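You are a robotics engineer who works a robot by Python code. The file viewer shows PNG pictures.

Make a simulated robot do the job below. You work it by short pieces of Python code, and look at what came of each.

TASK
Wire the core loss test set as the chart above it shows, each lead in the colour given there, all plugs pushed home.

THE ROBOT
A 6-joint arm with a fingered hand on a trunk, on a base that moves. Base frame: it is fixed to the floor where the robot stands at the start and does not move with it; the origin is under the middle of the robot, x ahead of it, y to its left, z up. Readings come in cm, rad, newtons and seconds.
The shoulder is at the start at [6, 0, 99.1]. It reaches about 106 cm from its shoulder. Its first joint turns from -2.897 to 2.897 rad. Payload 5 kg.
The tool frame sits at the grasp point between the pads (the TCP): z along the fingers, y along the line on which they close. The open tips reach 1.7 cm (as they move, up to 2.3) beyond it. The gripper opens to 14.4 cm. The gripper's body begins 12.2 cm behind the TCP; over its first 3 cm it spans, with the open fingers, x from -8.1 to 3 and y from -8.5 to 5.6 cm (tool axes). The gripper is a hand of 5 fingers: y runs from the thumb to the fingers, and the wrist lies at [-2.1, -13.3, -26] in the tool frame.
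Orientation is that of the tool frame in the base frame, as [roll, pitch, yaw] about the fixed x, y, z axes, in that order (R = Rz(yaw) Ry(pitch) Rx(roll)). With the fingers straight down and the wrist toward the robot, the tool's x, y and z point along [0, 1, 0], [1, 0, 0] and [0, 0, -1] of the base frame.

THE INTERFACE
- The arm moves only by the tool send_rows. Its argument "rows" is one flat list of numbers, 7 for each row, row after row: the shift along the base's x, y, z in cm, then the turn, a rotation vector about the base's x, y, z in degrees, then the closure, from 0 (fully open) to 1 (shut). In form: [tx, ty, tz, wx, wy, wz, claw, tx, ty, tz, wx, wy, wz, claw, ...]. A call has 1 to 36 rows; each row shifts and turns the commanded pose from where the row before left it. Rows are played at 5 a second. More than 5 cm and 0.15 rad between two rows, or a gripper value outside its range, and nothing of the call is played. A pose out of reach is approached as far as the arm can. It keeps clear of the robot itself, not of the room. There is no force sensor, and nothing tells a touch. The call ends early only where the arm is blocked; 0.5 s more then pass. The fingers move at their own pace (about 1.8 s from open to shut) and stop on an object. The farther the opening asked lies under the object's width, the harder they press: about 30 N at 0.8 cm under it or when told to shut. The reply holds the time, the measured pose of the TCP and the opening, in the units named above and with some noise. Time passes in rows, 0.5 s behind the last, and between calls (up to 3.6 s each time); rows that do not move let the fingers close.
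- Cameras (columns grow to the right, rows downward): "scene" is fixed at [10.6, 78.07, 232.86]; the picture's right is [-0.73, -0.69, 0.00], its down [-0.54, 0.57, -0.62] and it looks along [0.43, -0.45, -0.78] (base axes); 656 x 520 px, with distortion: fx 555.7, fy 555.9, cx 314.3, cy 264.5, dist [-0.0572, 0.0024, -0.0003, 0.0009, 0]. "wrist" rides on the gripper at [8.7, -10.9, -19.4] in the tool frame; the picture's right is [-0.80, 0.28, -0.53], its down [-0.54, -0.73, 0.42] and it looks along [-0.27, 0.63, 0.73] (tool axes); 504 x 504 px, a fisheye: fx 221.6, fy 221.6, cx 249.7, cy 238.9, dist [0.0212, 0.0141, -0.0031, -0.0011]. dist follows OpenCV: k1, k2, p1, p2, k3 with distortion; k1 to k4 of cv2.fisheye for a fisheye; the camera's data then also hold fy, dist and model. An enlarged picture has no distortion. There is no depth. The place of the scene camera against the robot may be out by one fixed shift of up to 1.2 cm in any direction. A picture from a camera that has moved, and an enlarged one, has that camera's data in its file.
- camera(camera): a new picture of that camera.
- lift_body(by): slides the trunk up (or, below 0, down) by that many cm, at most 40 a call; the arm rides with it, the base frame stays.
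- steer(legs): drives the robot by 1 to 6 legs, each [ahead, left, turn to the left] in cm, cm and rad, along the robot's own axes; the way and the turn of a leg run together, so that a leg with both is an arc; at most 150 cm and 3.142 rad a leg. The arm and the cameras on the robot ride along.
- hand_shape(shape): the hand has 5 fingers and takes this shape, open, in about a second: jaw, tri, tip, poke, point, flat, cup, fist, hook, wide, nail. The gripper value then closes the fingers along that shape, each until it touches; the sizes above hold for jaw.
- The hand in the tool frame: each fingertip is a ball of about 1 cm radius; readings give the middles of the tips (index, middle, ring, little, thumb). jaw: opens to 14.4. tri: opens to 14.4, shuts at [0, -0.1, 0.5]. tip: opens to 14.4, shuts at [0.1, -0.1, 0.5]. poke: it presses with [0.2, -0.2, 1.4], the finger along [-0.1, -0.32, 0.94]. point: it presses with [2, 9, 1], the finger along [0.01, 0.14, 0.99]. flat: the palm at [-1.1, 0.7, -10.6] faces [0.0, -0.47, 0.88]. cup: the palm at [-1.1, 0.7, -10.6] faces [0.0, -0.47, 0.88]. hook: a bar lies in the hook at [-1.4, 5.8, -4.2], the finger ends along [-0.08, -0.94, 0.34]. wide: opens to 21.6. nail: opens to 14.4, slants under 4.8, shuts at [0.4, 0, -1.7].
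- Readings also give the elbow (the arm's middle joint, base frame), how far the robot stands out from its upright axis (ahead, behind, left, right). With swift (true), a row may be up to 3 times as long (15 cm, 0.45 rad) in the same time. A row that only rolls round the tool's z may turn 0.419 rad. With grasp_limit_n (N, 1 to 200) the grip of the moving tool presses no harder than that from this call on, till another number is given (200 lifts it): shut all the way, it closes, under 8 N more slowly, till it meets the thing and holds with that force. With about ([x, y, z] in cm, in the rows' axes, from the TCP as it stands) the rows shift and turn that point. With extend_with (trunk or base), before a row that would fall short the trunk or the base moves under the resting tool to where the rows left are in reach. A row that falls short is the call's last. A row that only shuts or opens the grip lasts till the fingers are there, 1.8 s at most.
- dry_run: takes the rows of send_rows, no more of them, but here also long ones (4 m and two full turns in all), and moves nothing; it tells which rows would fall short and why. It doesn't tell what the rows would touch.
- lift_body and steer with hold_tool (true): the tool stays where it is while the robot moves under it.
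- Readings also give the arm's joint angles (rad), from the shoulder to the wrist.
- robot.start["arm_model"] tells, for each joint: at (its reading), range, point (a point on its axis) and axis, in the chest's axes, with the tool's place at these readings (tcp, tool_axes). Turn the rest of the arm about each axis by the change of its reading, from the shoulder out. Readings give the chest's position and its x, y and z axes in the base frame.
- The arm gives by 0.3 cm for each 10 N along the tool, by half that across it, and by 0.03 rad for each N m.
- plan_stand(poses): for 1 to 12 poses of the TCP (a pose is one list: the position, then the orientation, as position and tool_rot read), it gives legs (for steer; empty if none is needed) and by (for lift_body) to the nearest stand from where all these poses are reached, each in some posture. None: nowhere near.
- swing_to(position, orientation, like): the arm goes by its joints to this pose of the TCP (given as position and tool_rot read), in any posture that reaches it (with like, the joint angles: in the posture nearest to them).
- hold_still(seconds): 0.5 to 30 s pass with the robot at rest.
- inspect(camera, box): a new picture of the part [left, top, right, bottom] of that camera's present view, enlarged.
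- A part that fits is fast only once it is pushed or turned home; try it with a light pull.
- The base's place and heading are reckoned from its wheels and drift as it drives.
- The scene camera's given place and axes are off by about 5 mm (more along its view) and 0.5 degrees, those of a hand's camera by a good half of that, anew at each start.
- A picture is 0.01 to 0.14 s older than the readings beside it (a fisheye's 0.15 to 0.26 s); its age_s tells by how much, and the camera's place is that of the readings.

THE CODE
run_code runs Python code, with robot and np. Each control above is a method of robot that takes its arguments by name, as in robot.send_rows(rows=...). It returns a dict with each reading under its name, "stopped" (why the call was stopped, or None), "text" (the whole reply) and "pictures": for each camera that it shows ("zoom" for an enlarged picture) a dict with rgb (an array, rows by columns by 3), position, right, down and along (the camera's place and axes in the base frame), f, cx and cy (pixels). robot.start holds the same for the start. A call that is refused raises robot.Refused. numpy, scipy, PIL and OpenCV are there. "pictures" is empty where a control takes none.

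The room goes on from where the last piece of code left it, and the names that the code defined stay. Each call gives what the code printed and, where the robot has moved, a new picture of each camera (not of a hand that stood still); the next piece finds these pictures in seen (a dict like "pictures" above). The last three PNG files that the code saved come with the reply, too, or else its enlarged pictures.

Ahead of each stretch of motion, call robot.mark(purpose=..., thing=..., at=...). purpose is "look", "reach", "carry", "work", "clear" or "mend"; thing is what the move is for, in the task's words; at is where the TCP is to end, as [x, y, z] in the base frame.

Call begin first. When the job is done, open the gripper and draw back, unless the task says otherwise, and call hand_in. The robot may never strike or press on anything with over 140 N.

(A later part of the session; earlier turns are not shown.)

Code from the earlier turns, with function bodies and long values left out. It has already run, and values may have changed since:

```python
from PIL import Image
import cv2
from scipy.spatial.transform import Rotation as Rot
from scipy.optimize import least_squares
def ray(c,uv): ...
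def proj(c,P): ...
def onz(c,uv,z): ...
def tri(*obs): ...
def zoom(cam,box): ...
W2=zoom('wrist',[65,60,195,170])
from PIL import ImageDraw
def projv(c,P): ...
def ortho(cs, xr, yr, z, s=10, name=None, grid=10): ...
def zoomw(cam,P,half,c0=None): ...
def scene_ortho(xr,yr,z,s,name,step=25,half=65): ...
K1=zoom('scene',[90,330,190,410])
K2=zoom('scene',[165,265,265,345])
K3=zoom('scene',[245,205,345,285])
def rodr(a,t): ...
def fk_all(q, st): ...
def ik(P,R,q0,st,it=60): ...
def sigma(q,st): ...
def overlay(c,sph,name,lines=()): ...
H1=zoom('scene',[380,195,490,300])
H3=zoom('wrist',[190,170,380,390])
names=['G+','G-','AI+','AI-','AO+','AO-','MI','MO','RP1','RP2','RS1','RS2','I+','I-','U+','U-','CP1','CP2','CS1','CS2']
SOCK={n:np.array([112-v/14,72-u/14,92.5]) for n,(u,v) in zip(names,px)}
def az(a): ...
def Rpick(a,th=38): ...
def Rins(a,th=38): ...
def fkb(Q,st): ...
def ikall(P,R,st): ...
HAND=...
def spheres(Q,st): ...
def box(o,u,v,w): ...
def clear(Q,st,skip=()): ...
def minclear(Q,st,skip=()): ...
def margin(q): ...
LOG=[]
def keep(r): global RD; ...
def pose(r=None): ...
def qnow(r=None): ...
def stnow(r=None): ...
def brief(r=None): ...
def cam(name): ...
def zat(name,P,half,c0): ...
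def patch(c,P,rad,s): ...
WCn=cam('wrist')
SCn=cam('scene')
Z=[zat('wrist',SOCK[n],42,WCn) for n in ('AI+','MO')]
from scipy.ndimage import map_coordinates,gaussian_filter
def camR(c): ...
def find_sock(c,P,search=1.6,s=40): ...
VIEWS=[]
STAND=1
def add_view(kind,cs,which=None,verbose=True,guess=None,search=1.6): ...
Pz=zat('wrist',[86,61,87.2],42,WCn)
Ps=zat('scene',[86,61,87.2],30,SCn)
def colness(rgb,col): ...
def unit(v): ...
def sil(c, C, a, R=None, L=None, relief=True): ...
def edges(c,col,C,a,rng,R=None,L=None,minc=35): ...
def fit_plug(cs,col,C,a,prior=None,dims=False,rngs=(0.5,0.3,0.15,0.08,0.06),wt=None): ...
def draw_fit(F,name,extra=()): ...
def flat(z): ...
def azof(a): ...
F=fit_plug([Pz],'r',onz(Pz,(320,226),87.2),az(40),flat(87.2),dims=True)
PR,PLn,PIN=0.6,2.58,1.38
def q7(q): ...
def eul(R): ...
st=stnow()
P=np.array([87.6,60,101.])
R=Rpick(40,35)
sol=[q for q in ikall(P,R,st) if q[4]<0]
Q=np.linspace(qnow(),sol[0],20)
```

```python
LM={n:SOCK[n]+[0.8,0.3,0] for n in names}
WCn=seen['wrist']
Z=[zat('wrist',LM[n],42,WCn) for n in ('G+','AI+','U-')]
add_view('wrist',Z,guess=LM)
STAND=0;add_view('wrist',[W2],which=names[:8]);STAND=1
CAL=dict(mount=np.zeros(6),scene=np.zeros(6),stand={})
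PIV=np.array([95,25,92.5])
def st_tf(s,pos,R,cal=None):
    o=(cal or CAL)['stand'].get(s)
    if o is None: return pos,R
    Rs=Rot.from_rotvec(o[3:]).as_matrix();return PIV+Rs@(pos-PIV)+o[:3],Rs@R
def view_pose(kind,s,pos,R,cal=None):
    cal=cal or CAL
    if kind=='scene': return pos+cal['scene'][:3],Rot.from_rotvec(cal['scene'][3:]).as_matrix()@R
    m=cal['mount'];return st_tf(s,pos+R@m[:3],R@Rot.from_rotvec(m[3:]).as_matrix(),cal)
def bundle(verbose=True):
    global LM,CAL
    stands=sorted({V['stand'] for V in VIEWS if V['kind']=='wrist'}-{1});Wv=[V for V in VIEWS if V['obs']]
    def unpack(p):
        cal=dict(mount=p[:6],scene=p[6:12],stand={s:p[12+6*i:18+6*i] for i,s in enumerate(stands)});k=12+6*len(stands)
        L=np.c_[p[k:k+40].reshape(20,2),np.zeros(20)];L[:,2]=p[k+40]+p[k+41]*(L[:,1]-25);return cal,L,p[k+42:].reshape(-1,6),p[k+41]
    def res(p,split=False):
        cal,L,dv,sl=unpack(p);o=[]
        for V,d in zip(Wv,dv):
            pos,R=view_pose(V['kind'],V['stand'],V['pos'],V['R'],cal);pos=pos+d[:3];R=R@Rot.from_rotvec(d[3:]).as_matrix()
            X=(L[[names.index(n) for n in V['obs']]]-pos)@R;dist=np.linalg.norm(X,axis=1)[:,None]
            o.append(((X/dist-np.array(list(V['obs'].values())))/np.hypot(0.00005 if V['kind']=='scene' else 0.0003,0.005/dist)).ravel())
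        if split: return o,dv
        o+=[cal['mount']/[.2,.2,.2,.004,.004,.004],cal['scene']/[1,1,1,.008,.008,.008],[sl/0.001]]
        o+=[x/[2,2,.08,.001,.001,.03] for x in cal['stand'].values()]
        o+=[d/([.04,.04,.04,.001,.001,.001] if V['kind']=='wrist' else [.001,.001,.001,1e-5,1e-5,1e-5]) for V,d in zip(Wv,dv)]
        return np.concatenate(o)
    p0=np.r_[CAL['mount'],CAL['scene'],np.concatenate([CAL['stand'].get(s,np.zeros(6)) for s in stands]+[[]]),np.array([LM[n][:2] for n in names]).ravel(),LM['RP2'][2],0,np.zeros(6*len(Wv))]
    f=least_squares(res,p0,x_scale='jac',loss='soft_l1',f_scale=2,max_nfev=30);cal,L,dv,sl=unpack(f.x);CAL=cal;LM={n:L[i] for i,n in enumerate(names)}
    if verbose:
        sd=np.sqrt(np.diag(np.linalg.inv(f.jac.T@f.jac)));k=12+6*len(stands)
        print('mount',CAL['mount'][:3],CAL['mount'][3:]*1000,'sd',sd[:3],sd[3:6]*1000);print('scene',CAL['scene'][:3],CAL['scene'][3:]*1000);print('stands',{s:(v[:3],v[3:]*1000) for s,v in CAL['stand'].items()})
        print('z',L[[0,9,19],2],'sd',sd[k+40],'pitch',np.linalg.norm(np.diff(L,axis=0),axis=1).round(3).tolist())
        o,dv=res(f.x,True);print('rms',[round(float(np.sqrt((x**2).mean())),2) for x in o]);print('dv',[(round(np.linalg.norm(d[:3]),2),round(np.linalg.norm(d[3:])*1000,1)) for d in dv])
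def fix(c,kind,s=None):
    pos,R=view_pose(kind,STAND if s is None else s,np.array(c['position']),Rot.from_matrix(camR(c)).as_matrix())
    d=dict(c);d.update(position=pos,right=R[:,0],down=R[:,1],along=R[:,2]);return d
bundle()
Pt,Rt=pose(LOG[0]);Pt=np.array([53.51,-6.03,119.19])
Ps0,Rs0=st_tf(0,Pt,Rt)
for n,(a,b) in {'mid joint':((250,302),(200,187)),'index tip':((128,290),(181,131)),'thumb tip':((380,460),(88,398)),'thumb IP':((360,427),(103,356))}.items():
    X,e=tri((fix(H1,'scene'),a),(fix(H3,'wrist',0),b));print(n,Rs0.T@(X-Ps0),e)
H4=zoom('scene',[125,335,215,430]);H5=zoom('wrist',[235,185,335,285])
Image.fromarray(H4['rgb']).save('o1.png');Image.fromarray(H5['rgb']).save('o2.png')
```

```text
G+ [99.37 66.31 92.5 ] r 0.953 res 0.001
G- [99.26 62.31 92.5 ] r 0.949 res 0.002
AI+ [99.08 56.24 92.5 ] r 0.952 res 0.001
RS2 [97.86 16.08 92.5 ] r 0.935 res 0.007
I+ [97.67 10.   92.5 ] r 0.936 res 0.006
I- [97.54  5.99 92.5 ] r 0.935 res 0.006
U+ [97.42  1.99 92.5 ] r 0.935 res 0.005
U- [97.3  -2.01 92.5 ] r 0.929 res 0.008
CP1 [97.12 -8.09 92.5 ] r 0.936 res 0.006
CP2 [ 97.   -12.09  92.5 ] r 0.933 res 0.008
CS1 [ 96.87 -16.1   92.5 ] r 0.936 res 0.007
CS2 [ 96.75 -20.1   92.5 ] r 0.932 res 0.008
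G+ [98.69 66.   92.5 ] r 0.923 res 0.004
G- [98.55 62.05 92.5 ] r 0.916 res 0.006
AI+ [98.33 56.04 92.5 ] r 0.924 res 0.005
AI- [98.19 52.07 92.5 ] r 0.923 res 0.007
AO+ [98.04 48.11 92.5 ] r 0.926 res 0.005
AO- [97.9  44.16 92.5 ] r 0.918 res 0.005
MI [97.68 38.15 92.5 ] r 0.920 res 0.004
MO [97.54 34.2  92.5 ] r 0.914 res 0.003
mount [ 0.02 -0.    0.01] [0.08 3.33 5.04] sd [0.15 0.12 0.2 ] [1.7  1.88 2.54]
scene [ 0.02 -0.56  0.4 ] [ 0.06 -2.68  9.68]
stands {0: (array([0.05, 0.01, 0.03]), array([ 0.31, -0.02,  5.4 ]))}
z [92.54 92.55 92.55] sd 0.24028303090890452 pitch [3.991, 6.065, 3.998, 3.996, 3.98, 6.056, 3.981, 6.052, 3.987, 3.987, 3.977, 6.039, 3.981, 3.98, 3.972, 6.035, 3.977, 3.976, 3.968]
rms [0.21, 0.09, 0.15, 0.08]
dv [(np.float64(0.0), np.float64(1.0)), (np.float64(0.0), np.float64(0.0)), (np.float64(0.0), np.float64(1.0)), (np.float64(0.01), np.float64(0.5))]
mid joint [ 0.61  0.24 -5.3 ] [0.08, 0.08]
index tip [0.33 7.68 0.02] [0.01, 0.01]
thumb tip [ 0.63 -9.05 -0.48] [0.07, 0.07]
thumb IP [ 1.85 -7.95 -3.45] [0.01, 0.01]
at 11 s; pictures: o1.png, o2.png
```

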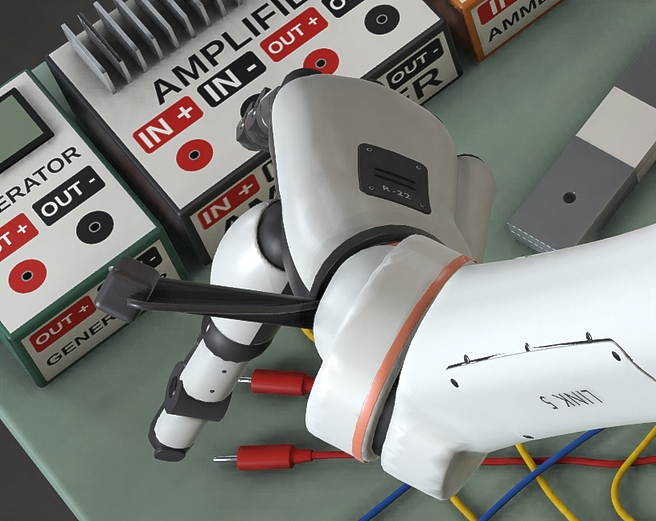

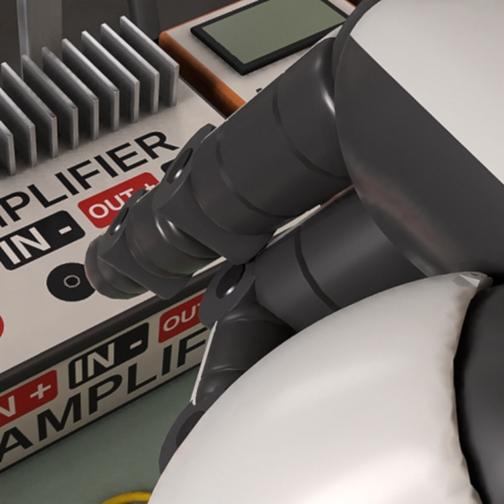

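```python
NP_=np.array([0,1,1,2,3,4,4,5,5,6,7,8,8,9,10,11,11,12,13,14]);NG_=np.arange(20)-NP_
ROW=np.array([99.2,66.3,92.5,-0.032,4.0,6.06,0.])
def rowL(r):
    s=NP_*r[4]+NG_*r[5];return np.c_[r[0]+s*np.sin(r[3]),r[1]-s*np.cos(r[3]),r[2]+r[6]*(s-40)]
def bundle(verbose=True):
    global LM,CAL,ROW
    stands=sorted({V['stand'] for V in VIEWS if V['kind']=='wrist'}-{1});Wv=[V for V in VIEWS if V['obs']]
    def unpack(p):
        cal=dict(mount=p[:6],scene=p[6:12],stand={s:p[12+6*i:18+6*i] for i,s in enumerate(stands)});k=12+6*len(stands)
        return cal,rowL(p[k:k+7]),p[k+7:].reshape(-1,6),p[k:k+7]
    def res(p,split=False):
        cal,L,dv,row=unpack(p);o=[]
        for V,d in zip(Wv,dv):
            pos,R=view_pose(V['kind'],V['stand'],V['pos'],V['R'],cal);pos=pos+d[:3];R=R@Rot.from_rotvec(d[3:]).as_matrix()
            X=(L[[names.index(n) for n in V['obs']]]-pos)@R;dist=np.linalg.norm(X,axis=1)[:,None]
            o.append(((X/dist-np.array(list(V['obs'].values())))/np.hypot(0.00005 if V['kind']=='scene' else 0.0002,0.005/dist)).ravel())
        if split: return o,dv
        o+=[cal['mount']/[.2,.2,.2,.004,.004,.004],cal['scene']/[1,1,1,.008,.008,.008],[row[6]/0.001,(row[4]-4)/0.02]]
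        o+=[x/[2,2,.08,.001,.001,.03] for x in cal['stand'].values()]
        o+=[d/([.05,.05,.05,.0015,.0015,.0015] if V['kind']=='wrist' else [.001,.001,.001,1e-5,1e-5,1e-5]) for V,d in zip(Wv,dv)]
        return np.concatenate(o)
    p0=np.r_[CAL['mount'],CAL['scene'],np.concatenate([CAL['stand'].get(s,np.zeros(6)) for s in stands]+[[]]),ROW,np.zeros(6*len(Wv))]
    f=least_squares(res,p0,x_scale='jac',loss='soft_l1',f_scale=2,max_nfev=30);cal,L,dv,ROW=unpack(f.x);CAL=cal;LM={n:L[i] for i,n in enumerate(names)}
    if verbose:
        sd=np.sqrt(np.diag(np.linalg.inv(f.jac.T@f.jac)));k=12+6*len(stands)
        print('mount',CAL['mount'][:3],CAL['mount'][3:]*1000,'sd',sd[:3],sd[3:6]*1000);print('scene',CAL['scene'][:3],CAL['scene'][3:]*1000);print('stands',{s:(v[:3],v[3:]*1000) for s,v in CAL['stand'].items()})
        print('row',ROW.round(4).tolist(),'sd',sd[k:k+7].round(3).tolist())
        o,dv=res(f.x,True);print('rms',[round(float(np.sqrt((x**2).mean())),2) for x in o]);print('dv',[(round(float(np.linalg.norm(d[:3])),2),round(float(np.linalg.norm(d[3:])*1000),1)) for d in dv])
bundle()
def to_tool(c,r=None):
    P,R=pose(r);d=dict(c);d.update(position=R.T@(c['position']-P),right=R.T@c['right'],down=R.T@c['down'],along=R.T@c['along']);return d
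T5=to_tool(H5);print(T5['position'],camR(T5).round(4).tolist())
for n,uv,x in (('midPIP',(228,283),-0.3),('midDIP',(183,435),-0.3),('idxPIP',(180,165),1.6),('idxDIP',(118,228),1.3)):
    o,d=ray(T5,uv);print(n,o+d*(x-o[0])/d[0])
T3=to_tool(H3,dict(position=[53.51,-6.03,119.19],tool_rot=[3.141,0.002,1.568]))
Hs=fix(H1,'scene');Ps0,Rs0=st_tf(0,np.array([53.51,-6.03,119.19]),Rot.from_euler('xyz',[3.141,0.002,1.568]).as_matrix())
for n,uv,x in (('mid?',(250,302),-0.3),('idxPIP',(155,265),1.6),('idxDIP',(135,294),1.3)):
    o,d=ray(Hs,uv);o=Rs0.T@(o-Ps0);d=Rs0.T@d;print(n,o+d*(x-o[0])/d[0])
Image.fromarray(H1['rgb'][170:370,100:340]).resize((960,800),Image.BICUBIC).save('o1.png')
# table height from the plugs seen by both cameras
F=fit_plug([fix(Ps,'scene'),fix(Pz,'wrist')],'r',[87.9,60.2,87.2],az(40));print(F['C'],F['a'],F['rms'])
```

```text
mount [ 0.12 -0.1   0.02] [-0.19  2.76  2.76] sd [0.16 0.12 0.2 ] [1.91 2.   2.4 ]
scene [ 0.15 -0.03  0.22] [-4.45 -2.42  9.53]
stands {0: (array([ 0.01, -0.19,  0.05]), array([ 0.39, -0.03,  5.6 ]))}
row [99.3215, 66.0768, 92.5694, -0.0352, 3.9916, 6.0574, -0.0005] sd [0.167, 0.134, 0.232, 0.003, 0.01, 0.015, 0.001]
rms [0.25, 0.33, 0.19, 0.14]
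dv [(0.01, 1.9), (0.0, 0.0), (0.02, 1.1), (0.02, 1.6)]
[  8.73 -10.74 -19.5 ] [[-0.7967, -0.5421, -0.2673], [0.284, -0.7261, 0.6262], [-0.5336, 0.423, 0.7324]]
midPIP [-0.3   4.5  -4.36]
midDIP [-0.3   0.51 -4.16]
idxPIP [ 1.6   6.95 -4.14]
idxDIP [ 1.3   7.05 -1.14]
mid? [-0.3   0.95 -4.1 ]
idxPIP [ 1.6   5.82 -4.72]
idxDIP [ 1.3   6.88 -1.22]
[88.04 59.94 87.41] [0.77 0.64 0.  ] [0.21, 0.17]
at 11 s; pictures: o1.png
```

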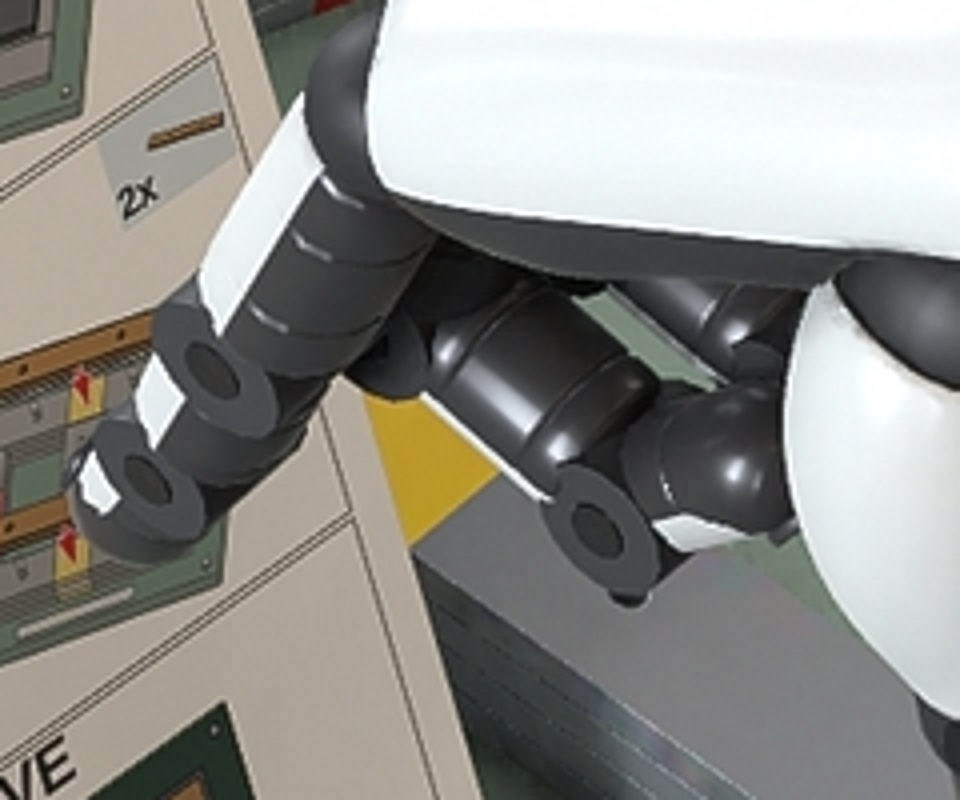

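```python
HAND[7:10]=[[-1.5,2.5,-4.2,1.2],[-3.8,2,-5.2,1.2],[-5.8,1,-6.6,1.1]]
TH=40;G=np.array([0.1,-0.05,0.5]);CLAW=0.
def unfix(P,R):
    # world (calibrated) -> readings' frame of the present stand
    o=CAL['stand'].get(STAND)
    if o is None: return P,R
    Rs=Rot.from_rotvec(o[3:]).as_matrix();return PIV+Rs.T@(P-PIV-o[:3]),Rs.T@R
def wpose(r=None): return st_tf(STAND,*pose(r))
def wst():
    s=stnow();p,R=st_tf(STAND,np.array(s[:3]),rodr([0,0,1],s[3]));return [*p,np.arctan2(R[1,0],R[0,0])]
def prof(n,a=0.25,b=0.3):
    t=(np.arange(n)+.5)/n;v=np.minimum(1,np.minimum(t/a,(1-t)/b)) if n>2 else np.ones(n);return np.cumsum(v)/v.sum()
def resample(Ps,Rs,v=3.5,w=0.125,nmin=2):
    Ps=np.array(Ps);Rr=Rot.from_matrix(np.array(Rs));dr=(Rr[1:]*Rr[:-1].inv()).as_rotvec()
    d=np.maximum(np.linalg.norm(np.diff(Ps,axis=0),axis=1)/v,np.linalg.norm(dr,axis=1)/w)+1e-9;s=np.r_[0,np.cumsum(d)]
    n=max(nmin,int(np.ceil(s[-1]/0.85)))
    while True:
        u=prof(n,min(.25,2/n),min(.35,3/n))
        if np.diff(np.r_[0,u]).max()*s[-1]<=1.05: break
        n+=1
    out=[]
    for x in u*s[-1]:
        i=min(np.searchsorted(s,x,'right')-1,len(d)-1);f=(x-s[i])/d[i]
        out.append((Ps[i]+f*(Ps[i+1]-Ps[i]),(Rot.from_rotvec(f*dr[i])*Rr[i]).as_matrix()))
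    return out
def mkrows(path,claw):
    P,R=pose();rows=[];cl=np.broadcast_to(claw,len(path))
    for (p,r),c in zip(path,cl):
        p,r=unfix(p,r);rows+=[*(p-P),*np.degrees(Rot.from_matrix(r@R.T).as_rotvec()),c];P,R=p,r
    return [round(float(x),4) for x in rows]
def track(path,q=None,st=None):
    st=st or wst();q=qnow() if q is None else q;Q=[]
    for p,r in path:
        q,ok=ik(p,r,q,st)
        if not ok: return np.array(Q),False
        Q.append(q)
    return np.array(Q),True
def play(path,claw=None,check=True,**kw):
    global CLAW
    claw=CLAW if claw is None else claw;rows=mkrows(path,claw)
    if check:
        Q,ok=track(path);assert ok,'my IK fails at row %d'%len(Q)
        k,c=minclear(Q,wst(),('bench','boxes','tops','bar','bar2','bar3'));assert c>1.0,(k,c)
    for i in range(0,len(rows),36*7):
        keep(robot.send_rows(rows=rows[i:i+36*7],**kw));CLAW=rows[i:i+36*7][-1]
        if RD['stopped']: print('STOPPED',RD['text']);break
    brief();P,R=wpose();print('  err',P-path[-1][0],(Rot.from_matrix(R@path[-1][1].T).as_rotvec()*1000).round(0),'rows',len(path))
def line(P,R=None,v=3.5,w=0.125,nmin=2):
    P0_,R0_=wpose();return resample([P0_,P],[R0_,R0_ if R is None else R],v,w,nmin)
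C=F['C'].copy();a=unit(F['a']*[1,1,0]);R=Rpick(azof(a),TH);Gw=C-0.2*a;Gw[2]=87.85
robot.mark(purpose='reach',thing='red lead, first plug',at=(Gw-R@G).tolist())
path=line(Gw-R@G+[0,0,3.0],R,v=1.5,nmin=9);play(path,0.86)
```

```text
t 13.0 stop None pos [87.66, 59.36, 91.07] rot [-3.141, -0.695, 0.696] w 2.48 tips [0.1, 1.65, 0.53] [0.14, -2.29, 0.29] q [-0.31  0.48  2.24  0.92 -0.65  0.75] st [ 20.89  45.48 116.11   0.01]
  err [ 0.05 -0.16 -0.1 ] [-2.  3. -1.] rows 9
at 13 s; pictures: scene, wrist
```

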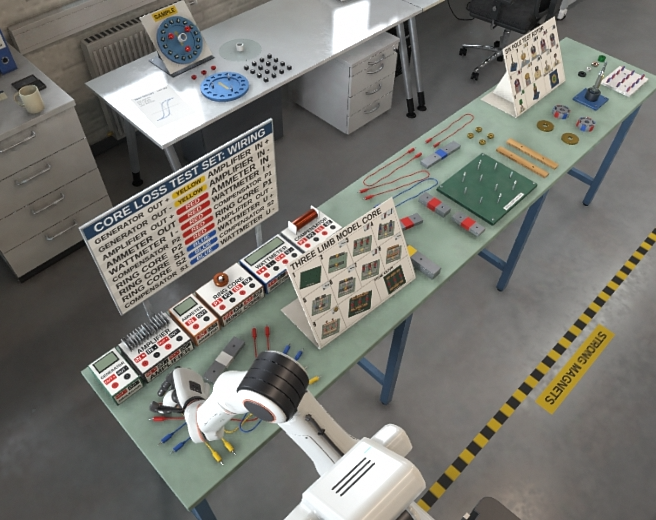

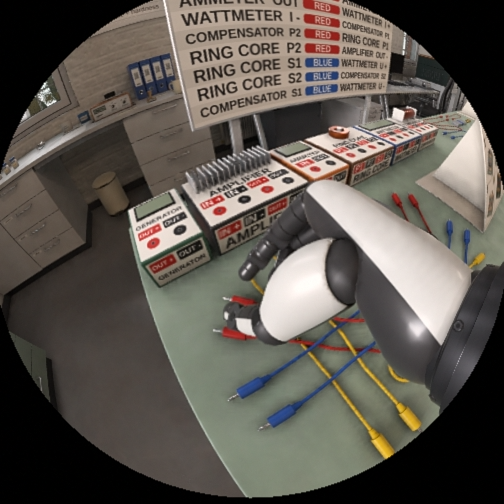

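```python
WCn=seen['wrist']
Z=[zat('wrist',LM[n],42,WCn) for n in ('G+','AI-','MO','I+')]
add_view('wrist',Z,guess=LM,verbose=False);bundle()
Zg=zoom('wrist',[200,250,290,340]);Zb=zoom('wrist',[220,355,310,445])
Image.fromarray(Zg['rgb']).resize((1008,1008),Image.BICUBIC).save('o1.png')
print(Zg['f'])
for n,uv in (('b1a',(146,296)),('b1b',(104,363))):
    F=fit_plug([fix(Pz,'wrist'),fix(Zb,'wrist')],'b',onz(fix(Pz,'wrist'),uv,87.3),az(90),dims=True);print(n,F['C'],F['a'],F['R'],F['L'],F['rms'],F['n'])
draw_fit(F,'o2.png')
F=fit_plug([fix(Ps,'scene'),fix(Pz,'wrist')],'r',[87.9,60.2,87.2],az(40));print(F['C'],F['a'],F['rms'])
```

```text
mount [ 0.08 -0.08  0.03] [-1.27  2.5   3.11] sd [0.15 0.11 0.19] [1.72 1.97 2.24]
scene [0.01 0.11 0.39] [-4.43 -2.11  8.76]
stands {0: (array([-0.09, -0.3 ,  0.04]), array([ 0.37, -0.03,  5.44]))}
row [99.3681, 66.1158, 92.3434, -0.0359, 4.0023, 6.0727, -0.0005] sd [0.157, 0.124, 0.208, 0.003, 0.008, 0.013, 0.001]
rms [0.24, 0.33, 0.24, 0.13, 0.19]
dv [(0.01, 2.0), (0.0, 0.0), (0.09, 1.7), (0.02, 1.5), (0.05, 1.5)]
1129.0
b1a [79.01 64.83 87.61] [0.05 1.   0.03] 0.5850118005085897 2.611160130535895 [0.15, 0.16] [68, 68]
b1b [74.84 64.02 87.2 ] [0.04 1.   0.02] 0.5950920190616579 2.644448333169957 [0.32, 0.17] [68, 68]
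[88.03 59.98 87.22] [0.77 0.64 0.  ] [0.22, 0.2]
at 13 s; pictures: o1.png, o2.png
```

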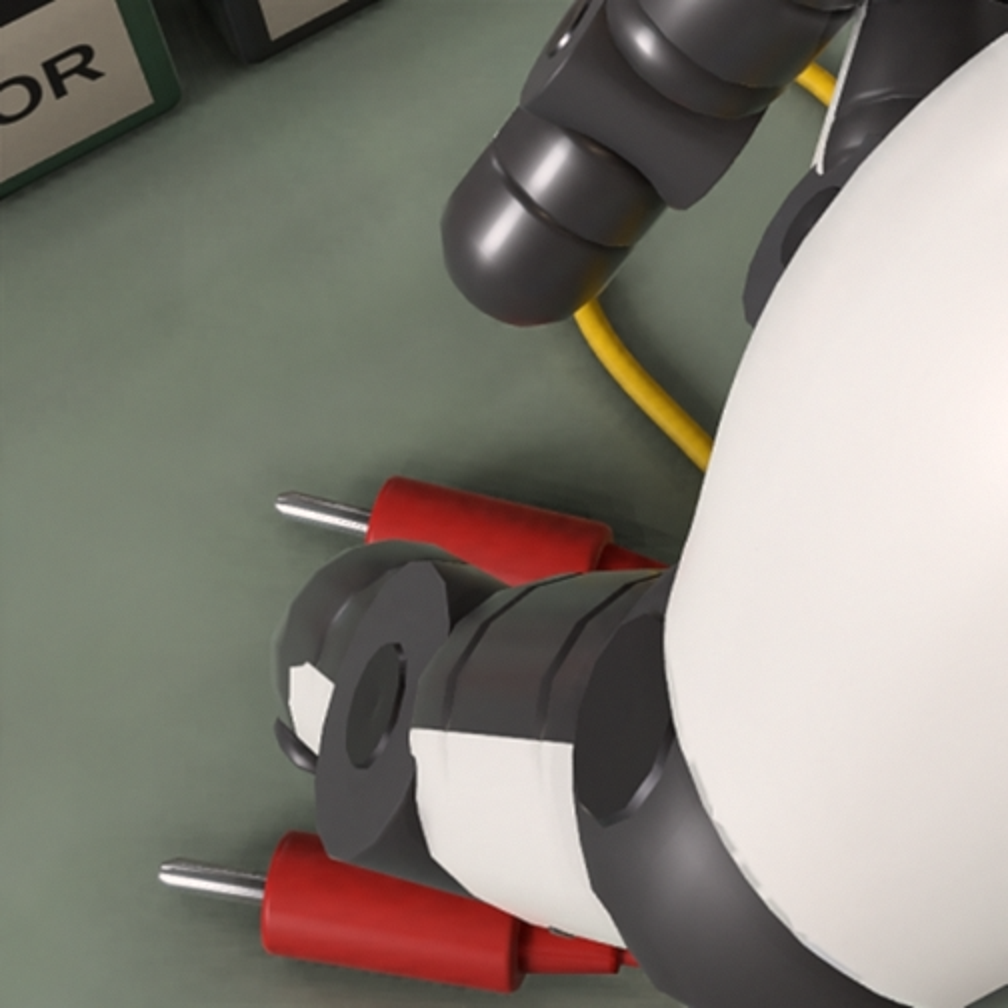

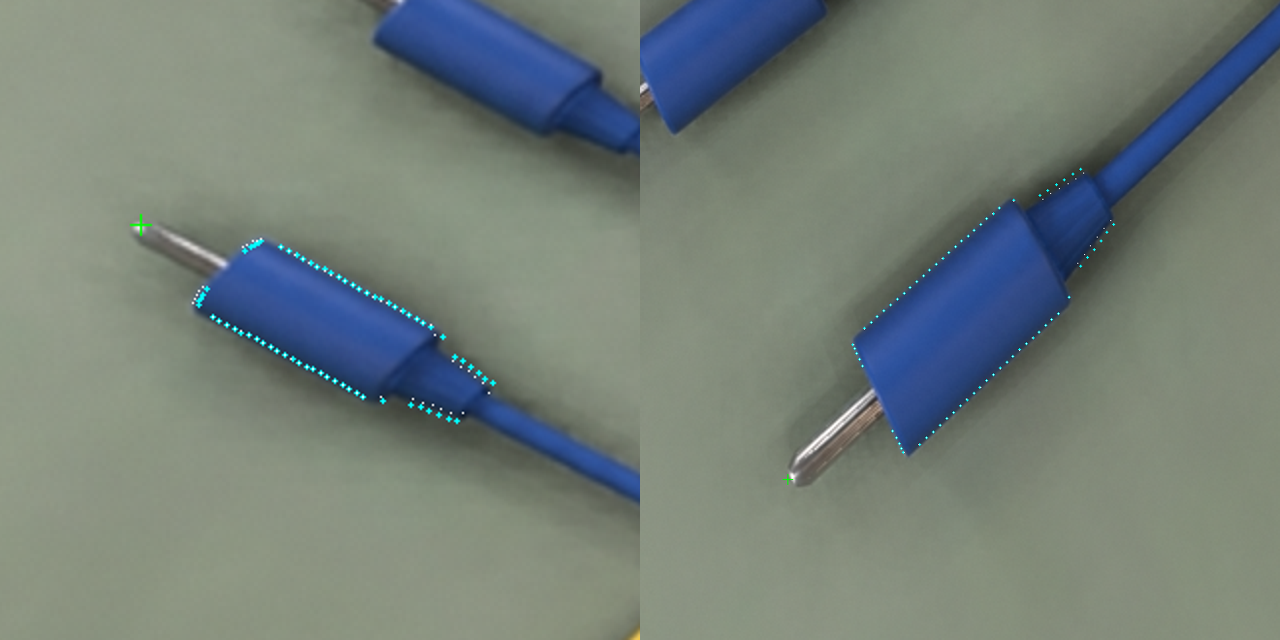

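```python
PLn=2.6;PIN=1.4
Zf=fix(Zg,'wrist');P,R=wpose()
for t in (RD['fingertips'][0],RD['fingertips'][4]): print(2*proj(Zf,P+R@np.array(t)), 2*Zf['f']/((P+R@np.array(t)-Zf['position'])@Zf['along']))
for n,C0,a0 in (('r1a',[88.03,60,87.22],40),('r1b',[85.2,62.8,87.22],46)):
    F=fit_plug([fix(Pz,'wrist'),Zf],'r',C0,az(a0));print(n,'2 wrist',F['C'],F['a'],F['rms'],F['n'])
    F=fit_plug([Zf],'r',C0,az(a0),flat(87.22));print(n,'flat',F['C'],azof(F['a']),F['rms'],F['n'])
    F=fit_plug([fix(Ps,'scene'),Zf],'r',C0,az(a0));print(n,'scene+w',F['C'],F['a'],F['rms'],F['n'])
    if n=='r1a': draw_fit(F,'o1.png')
```

```text
[518.15 250.08] 91.11578524822953
[410.33 573.53] 102.04104156244905
r1a 2 wrist [88.1  60.03 87.13] [ 0.77  0.64 -0.02] [0.17, 0.27] [68, 33]
r1a flat [87.96 59.96 87.22] 39.92184175046869 [0.15] [32]
r1a scene+w [88.62 59.84 86.1 ] [ 0.77  0.64 -0.  ] [0.43, 0.25] [68, 32]
r1b 2 wrist [85.16 62.88 87.18] [0.7  0.72 0.  ] [0.14, 0.11] [68, 41]
r1b flat [85.14 62.87 87.22] 45.97273534668278 [0.17] [41]
r1b scene+w [85.16 62.9  87.25] [ 0.7   0.71 -0.03] [0.35, 0.27] [68, 42]
at 13 s; pictures: o1.png
```

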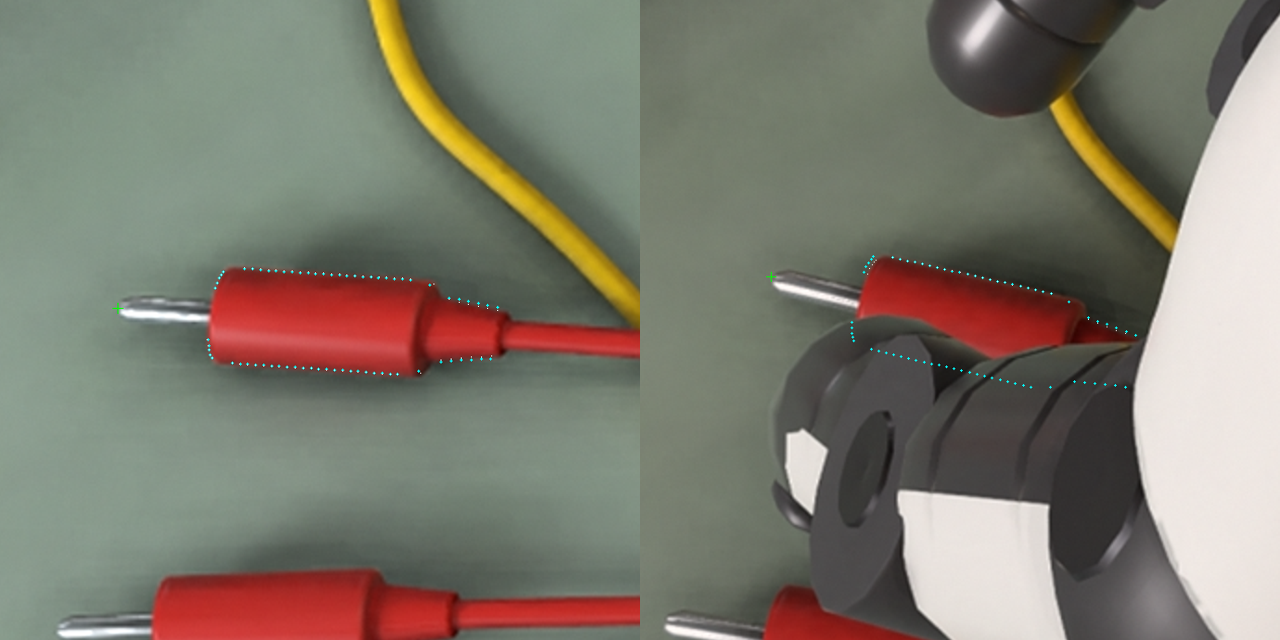

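```python
keep(robot.hold_still(seconds=0.5));brief()
Zg=zoom('wrist',[200,250,290,340]);Zf=fix(Zg,'wrist');P,R=wpose()
I=Image.fromarray(Zg['rgb']).resize((1008,1008),Image.BICUBIC);D=ImageDraw.Draw(I)
for t in (RD['fingertips'][0],RD['fingertips'][4]):
    X=P+R@np.array(t);u,v=2*proj(Zf,X);s=2*Zf['f']/((X-Zf['position'])@Zf['along']);D.ellipse([u-s,v-s,u+s,v+s],outline='cyan')
I.save('o1.png')
```

```text
t 13.5 stop None pos [87.66, 59.37, 91.09] rot [-3.141, -0.694, 0.696] w 2.15 tips [0.22, 1.18, 0.36] [0.01, -1.63, 0.22] q [-0.31  0.48  2.24  0.92 -0.65  0.75] st [ 20.89  45.49 116.11   0.01]
at 13 s; pictures: scene, wrist, o1.png
```

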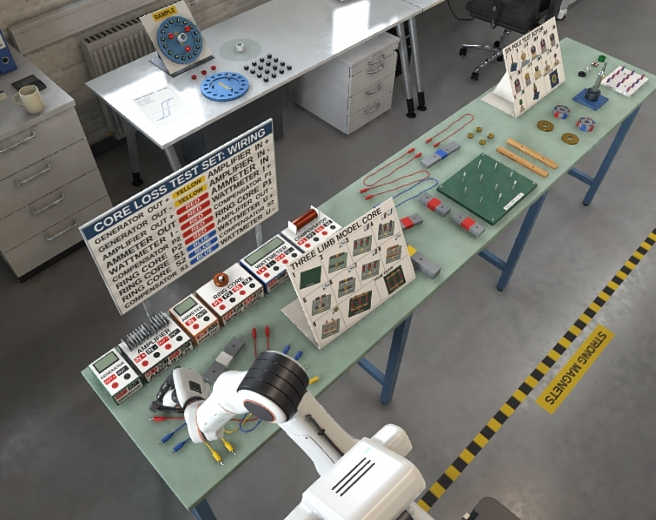

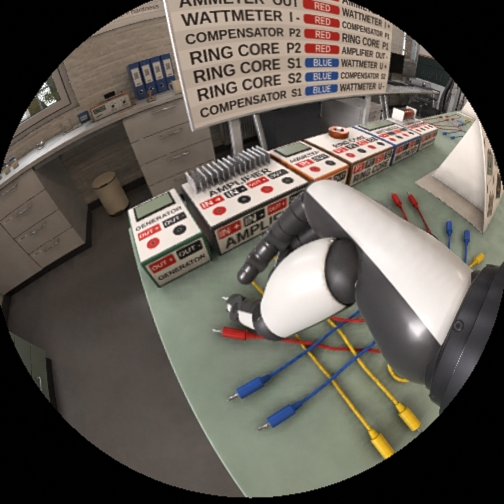

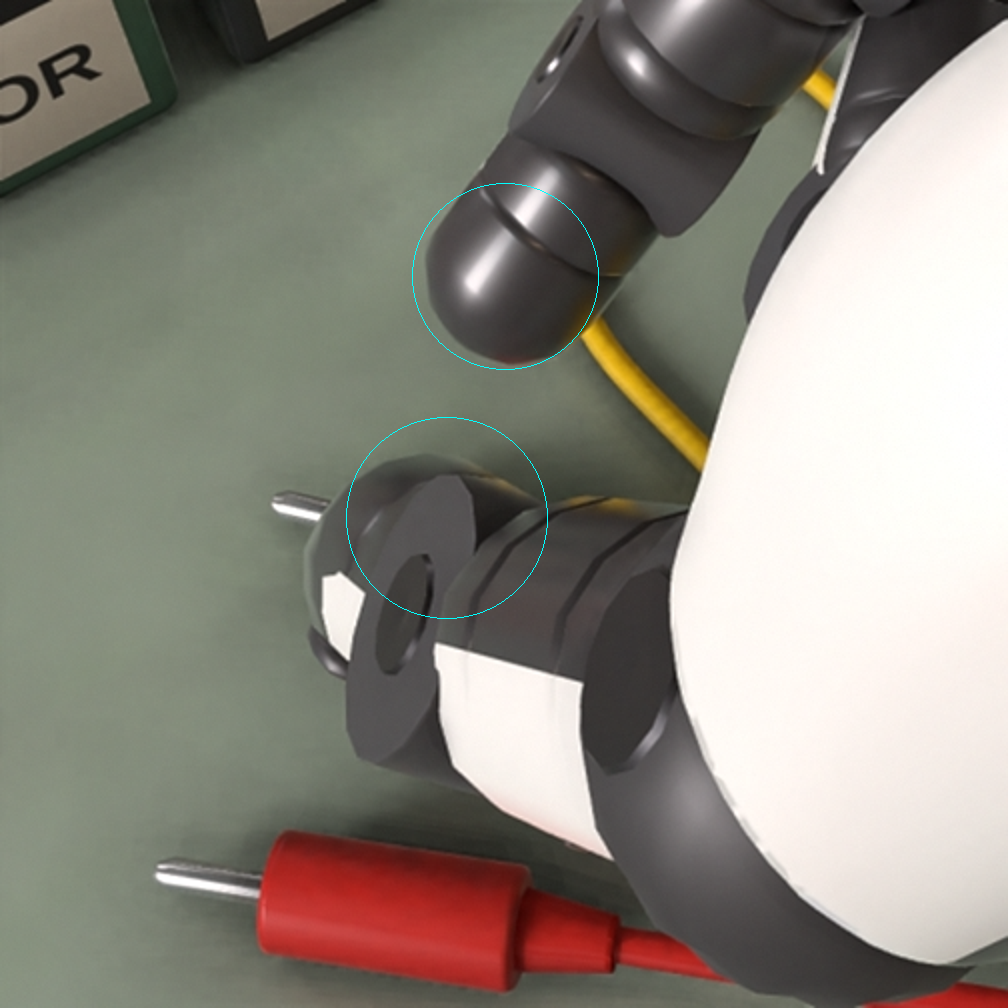

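```python
def showtips(name='o1.png',extra=()):
    global Zg,Zf
    Zg=zoom('wrist',[200,250,290,340]);Zf=fix(Zg,'wrist');P,R=wpose()
    I=Image.fromarray(Zg['rgb']).resize((1008,1008),Image.BICUBIC);D=ImageDraw.Draw(I)
    for t in (RD['fingertips'][0],RD['fingertips'][4]):
        X=P+R@np.array(t);u,v=2*proj(Zf,X);s=2*Zf['f']/((X-Zf['position'])@Zf['along']);D.ellipse([u-s,v-s,u+s,v+s],outline='cyan')
    for X in extra:
        u,v=2*proj(Zf,X)+.5;D.line([u-6,v,u+6,v],fill='lime');D.line([u,v-6,u,v+6],fill='lime')
    I.save(name)
keep(robot.hold_still(seconds=0.6));brief();print(RD['fingertips'])
showtips()
```

```text
t 14.1 stop None pos [87.67, 59.37, 91.09] rot [-3.141, -0.694, 0.696] w 2.01 tips [0.09, 2.03, 0.53] [-0.07, -2.23, 0.48] q [-0.31  0.48  2.24  0.92 -0.65  0.75] st [ 20.89  45.48 116.11   0.01]
[[0.09, 2.03, 0.53], [-1.12, -0.51, -6.68], [-3.45, -1.03, -7.77], [-5.24, -1.21, -8.79], [-0.07, -2.23, 0.48]]
at 14 s; pictures: scene, wrist, o1.png
```

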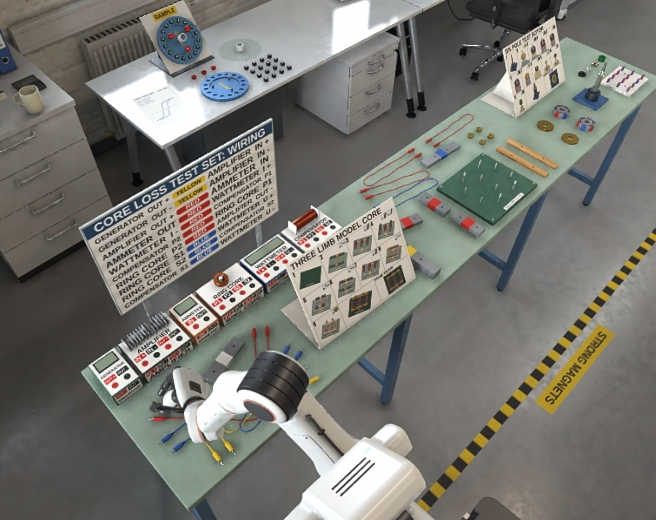

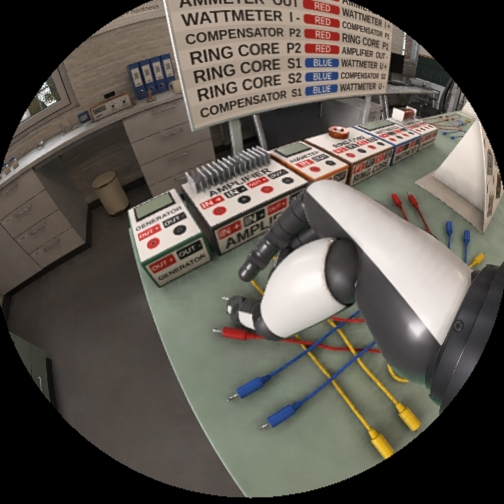

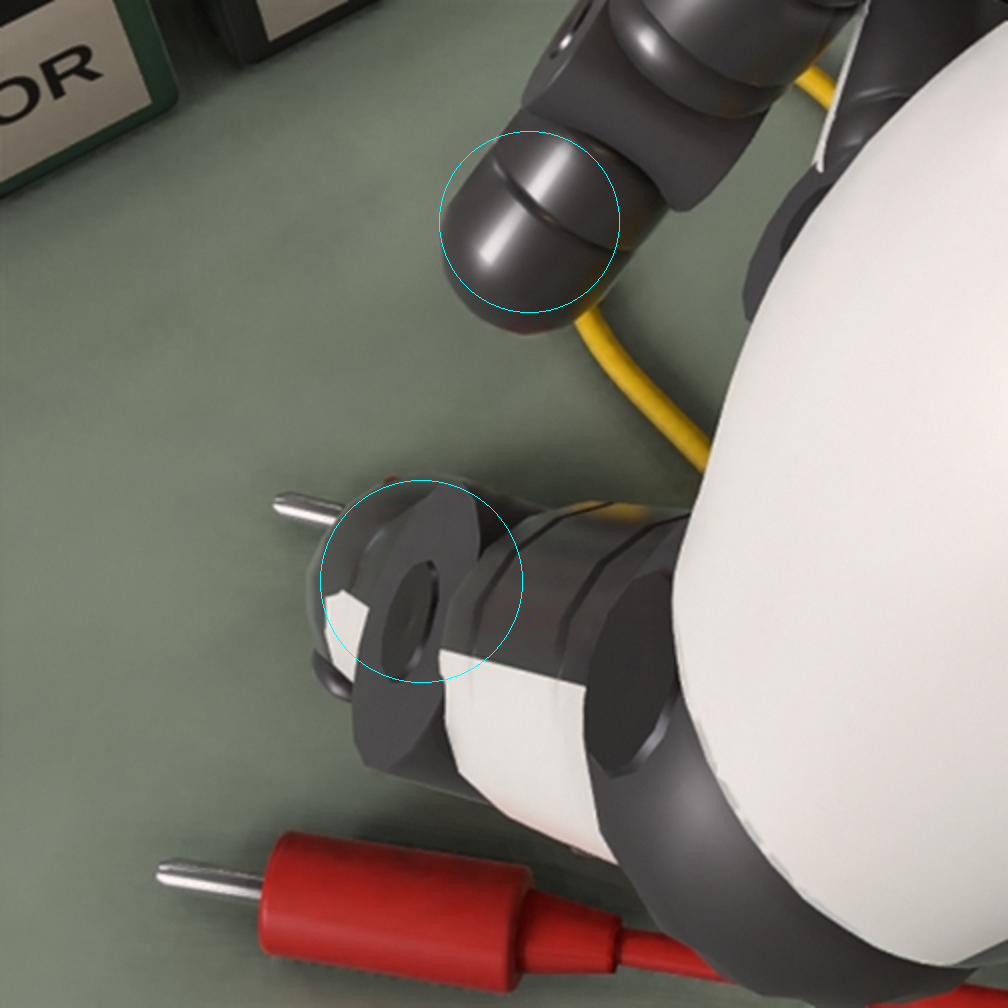

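```python
G=np.array([0.03,-0.1,0.5]);ZT=86.6
C=np.array([88.0,59.98,87.2]);a=az(39.9);R=Rpick(39.9,TH);Gw=C-0.2*a;Gw[2]=ZT+1.03
path=line(Gw-R@G,R,v=1.0);play(path+[path[-1]])
P,R=wpose();print([(P+R@np.array(t)).round(2) for t in RD['fingertips']])
showtips()
```

```text
t 15.4 stop None pos [87.66, 59.66, 87.97] rot [-3.138, -0.698, 0.697] w 2.0 tips [0.09, 2.03, 0.53] [-0.07, -2.23, 0.48] q [-0.31  0.57  2.22  0.86 -0.72  0.86] st [ 20.9   45.49 116.11   0.01]
  err [ 0.01  0.11 -0.02] [2. 2. 3.] rows 6
[array([89.28, 58.37, 87.62]), array([83.4 , 56.73, 92.37]), array([81.16, 55.52, 91.71]), array([79.49, 54.36, 91.34]), array([86.42, 61.53, 87.56])]
at 15 s; pictures: scene, wrist, o1.png
```

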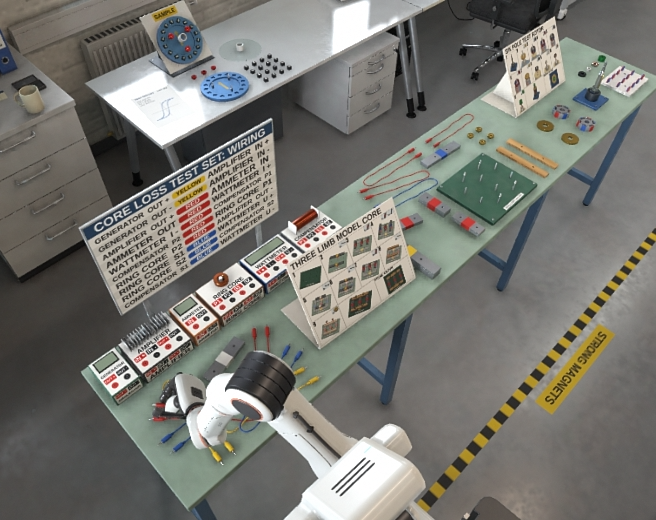

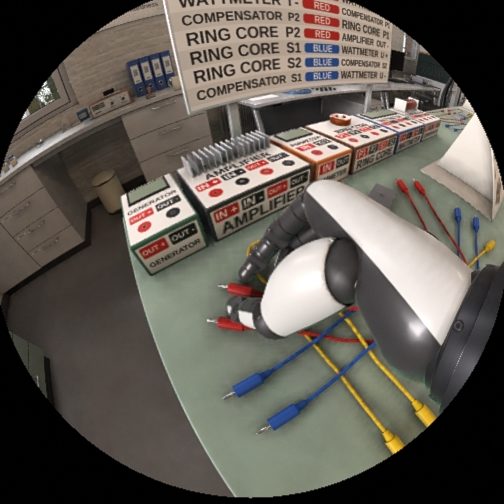

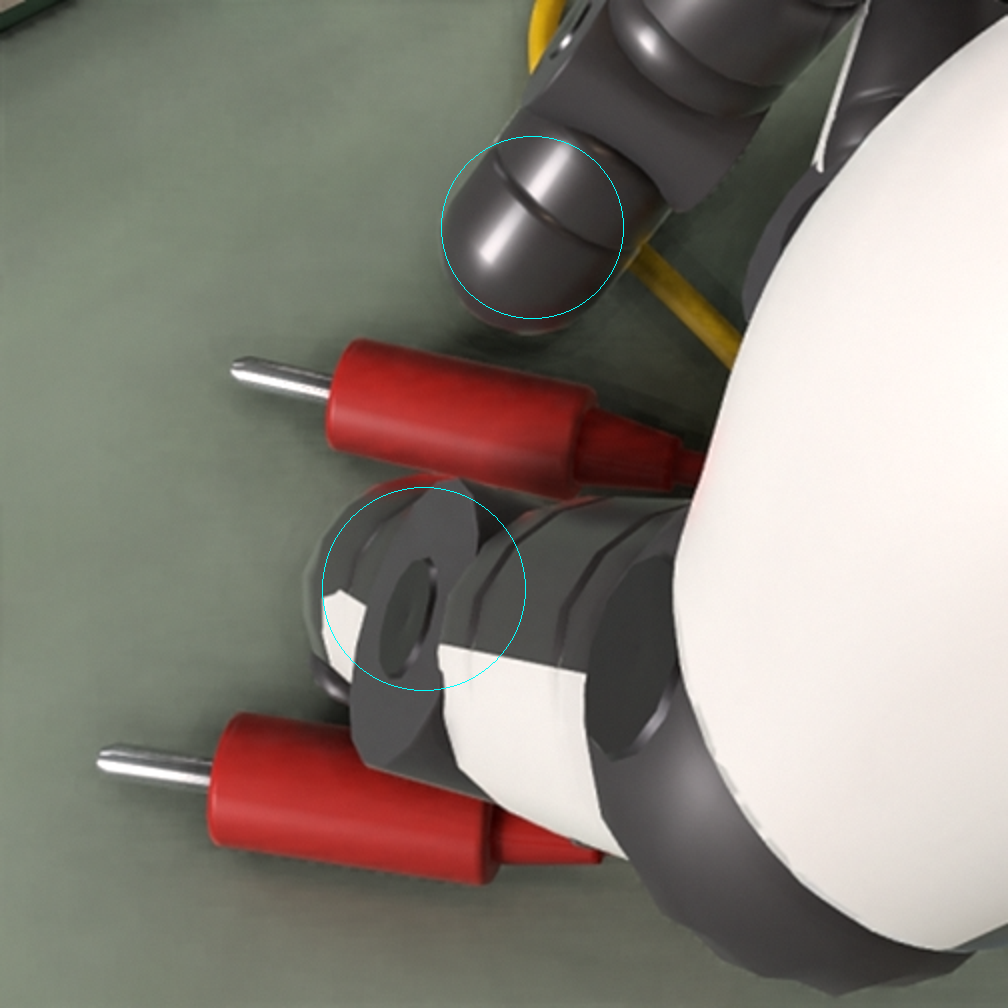

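```python
F=fit_plug([Zf],'r',C,a);print(F['C'],F['a'],F['rms'],F['n'])
F=fit_plug([Zf],'r',C,a,flat(87.2),dims=True);print(F['C'],F['a'],F['R'],F['L'],F['rms'],F['n'])
F=fit_plug([Zf,fix(Pz,'wrist')],'r',C,a,dims=True);print(F['C'],F['a'],F['R'],F['L'],F['rms'],F['n'])
P,R=wpose();path=[(P-[0,0,.13],R),(P-[0,0,.25],R)];play(path)
P,R=wpose();print([(P+R@np.array(t)).round(2) for t in RD['fingertips']])
```

```text
[88.07 60.16 87.09] [ 0.78  0.63 -0.02] [0.19] [61]
[89.03 61.02 87.2 ] [ 0.77  0.64 -0.  ] 0.5959460959740835 -0.05082680666500476 [0.06] [58]
[88.28 60.13 86.78] [ 0.77  0.64 -0.  ] 0.6083791478952273 2.5558111385481923 [0.23, 0.09] [59, 68]
t 16.0 stop None pos [87.75, 59.58, 87.82] rot [-3.138, -0.698, 0.697] w 2.01 tips [0.09, 2.03, 0.53] [-0.07, -2.23, 0.48] q [-0.31  0.57  2.22  0.86 -0.72  0.87] st [ 20.89  45.49 116.11   0.01]
  err [ 0.09 -0.08  0.1 ] [0. 0. 0.] rows 2
[array([89.37, 58.29, 87.47]), array([83.49, 56.65, 92.22]), array([81.25, 55.44, 91.56]), array([79.58, 54.28, 91.19]), array([86.51, 61.45, 87.41])]
at 16 s; pictures: scene, wrist
```

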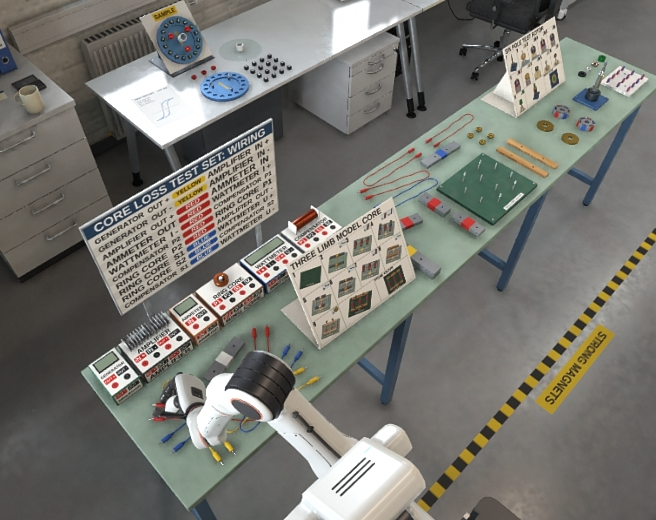

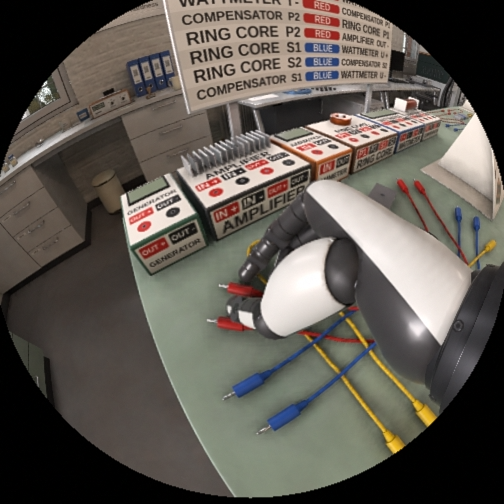

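```python
P,R=wpose();path=[(P-[0,0,.2],R),(P-[0,0,.2],R)];play(path)
P,R=wpose();print([(P+R@np.array(t)).round(2) for t in RD['fingertips']]);print(RD['joint angles'],LOG[-2]['joint angles'],LOG[-3]['joint angles'])
showtips()
```

```text
t 16.6 stop None pos [87.77, 59.65, 87.85] rot [-3.141, -0.701, 0.7] w 1.99 tips [0.09, 2.03, 0.53] [0.08, -2.04, 0.37] q [-0.31  0.57  2.22  0.86 -0.72  0.87] st [ 20.86  45.48 116.11   0.01]
  err [0.02 0.07 0.23] [ 0. -4.  1.] rows 2
[array([89.39, 58.36, 87.5 ]), array([83.49, 56.71, 92.23]), array([81.26, 55.51, 91.56]), array([79.59, 54.34, 91.19]), array([86.68, 61.4 , 87.62])]
[-0.307, 0.574, 0.0, 2.222, 0.857, -0.721, 0.871] [-0.307, 0.572, 0.0, 2.222, 0.862, -0.719, 0.866] [-0.309, 0.569, 0.0, 2.222, 0.864, -0.719, 0.864]
at 17 s; pictures: scene, wrist, o1.png
```

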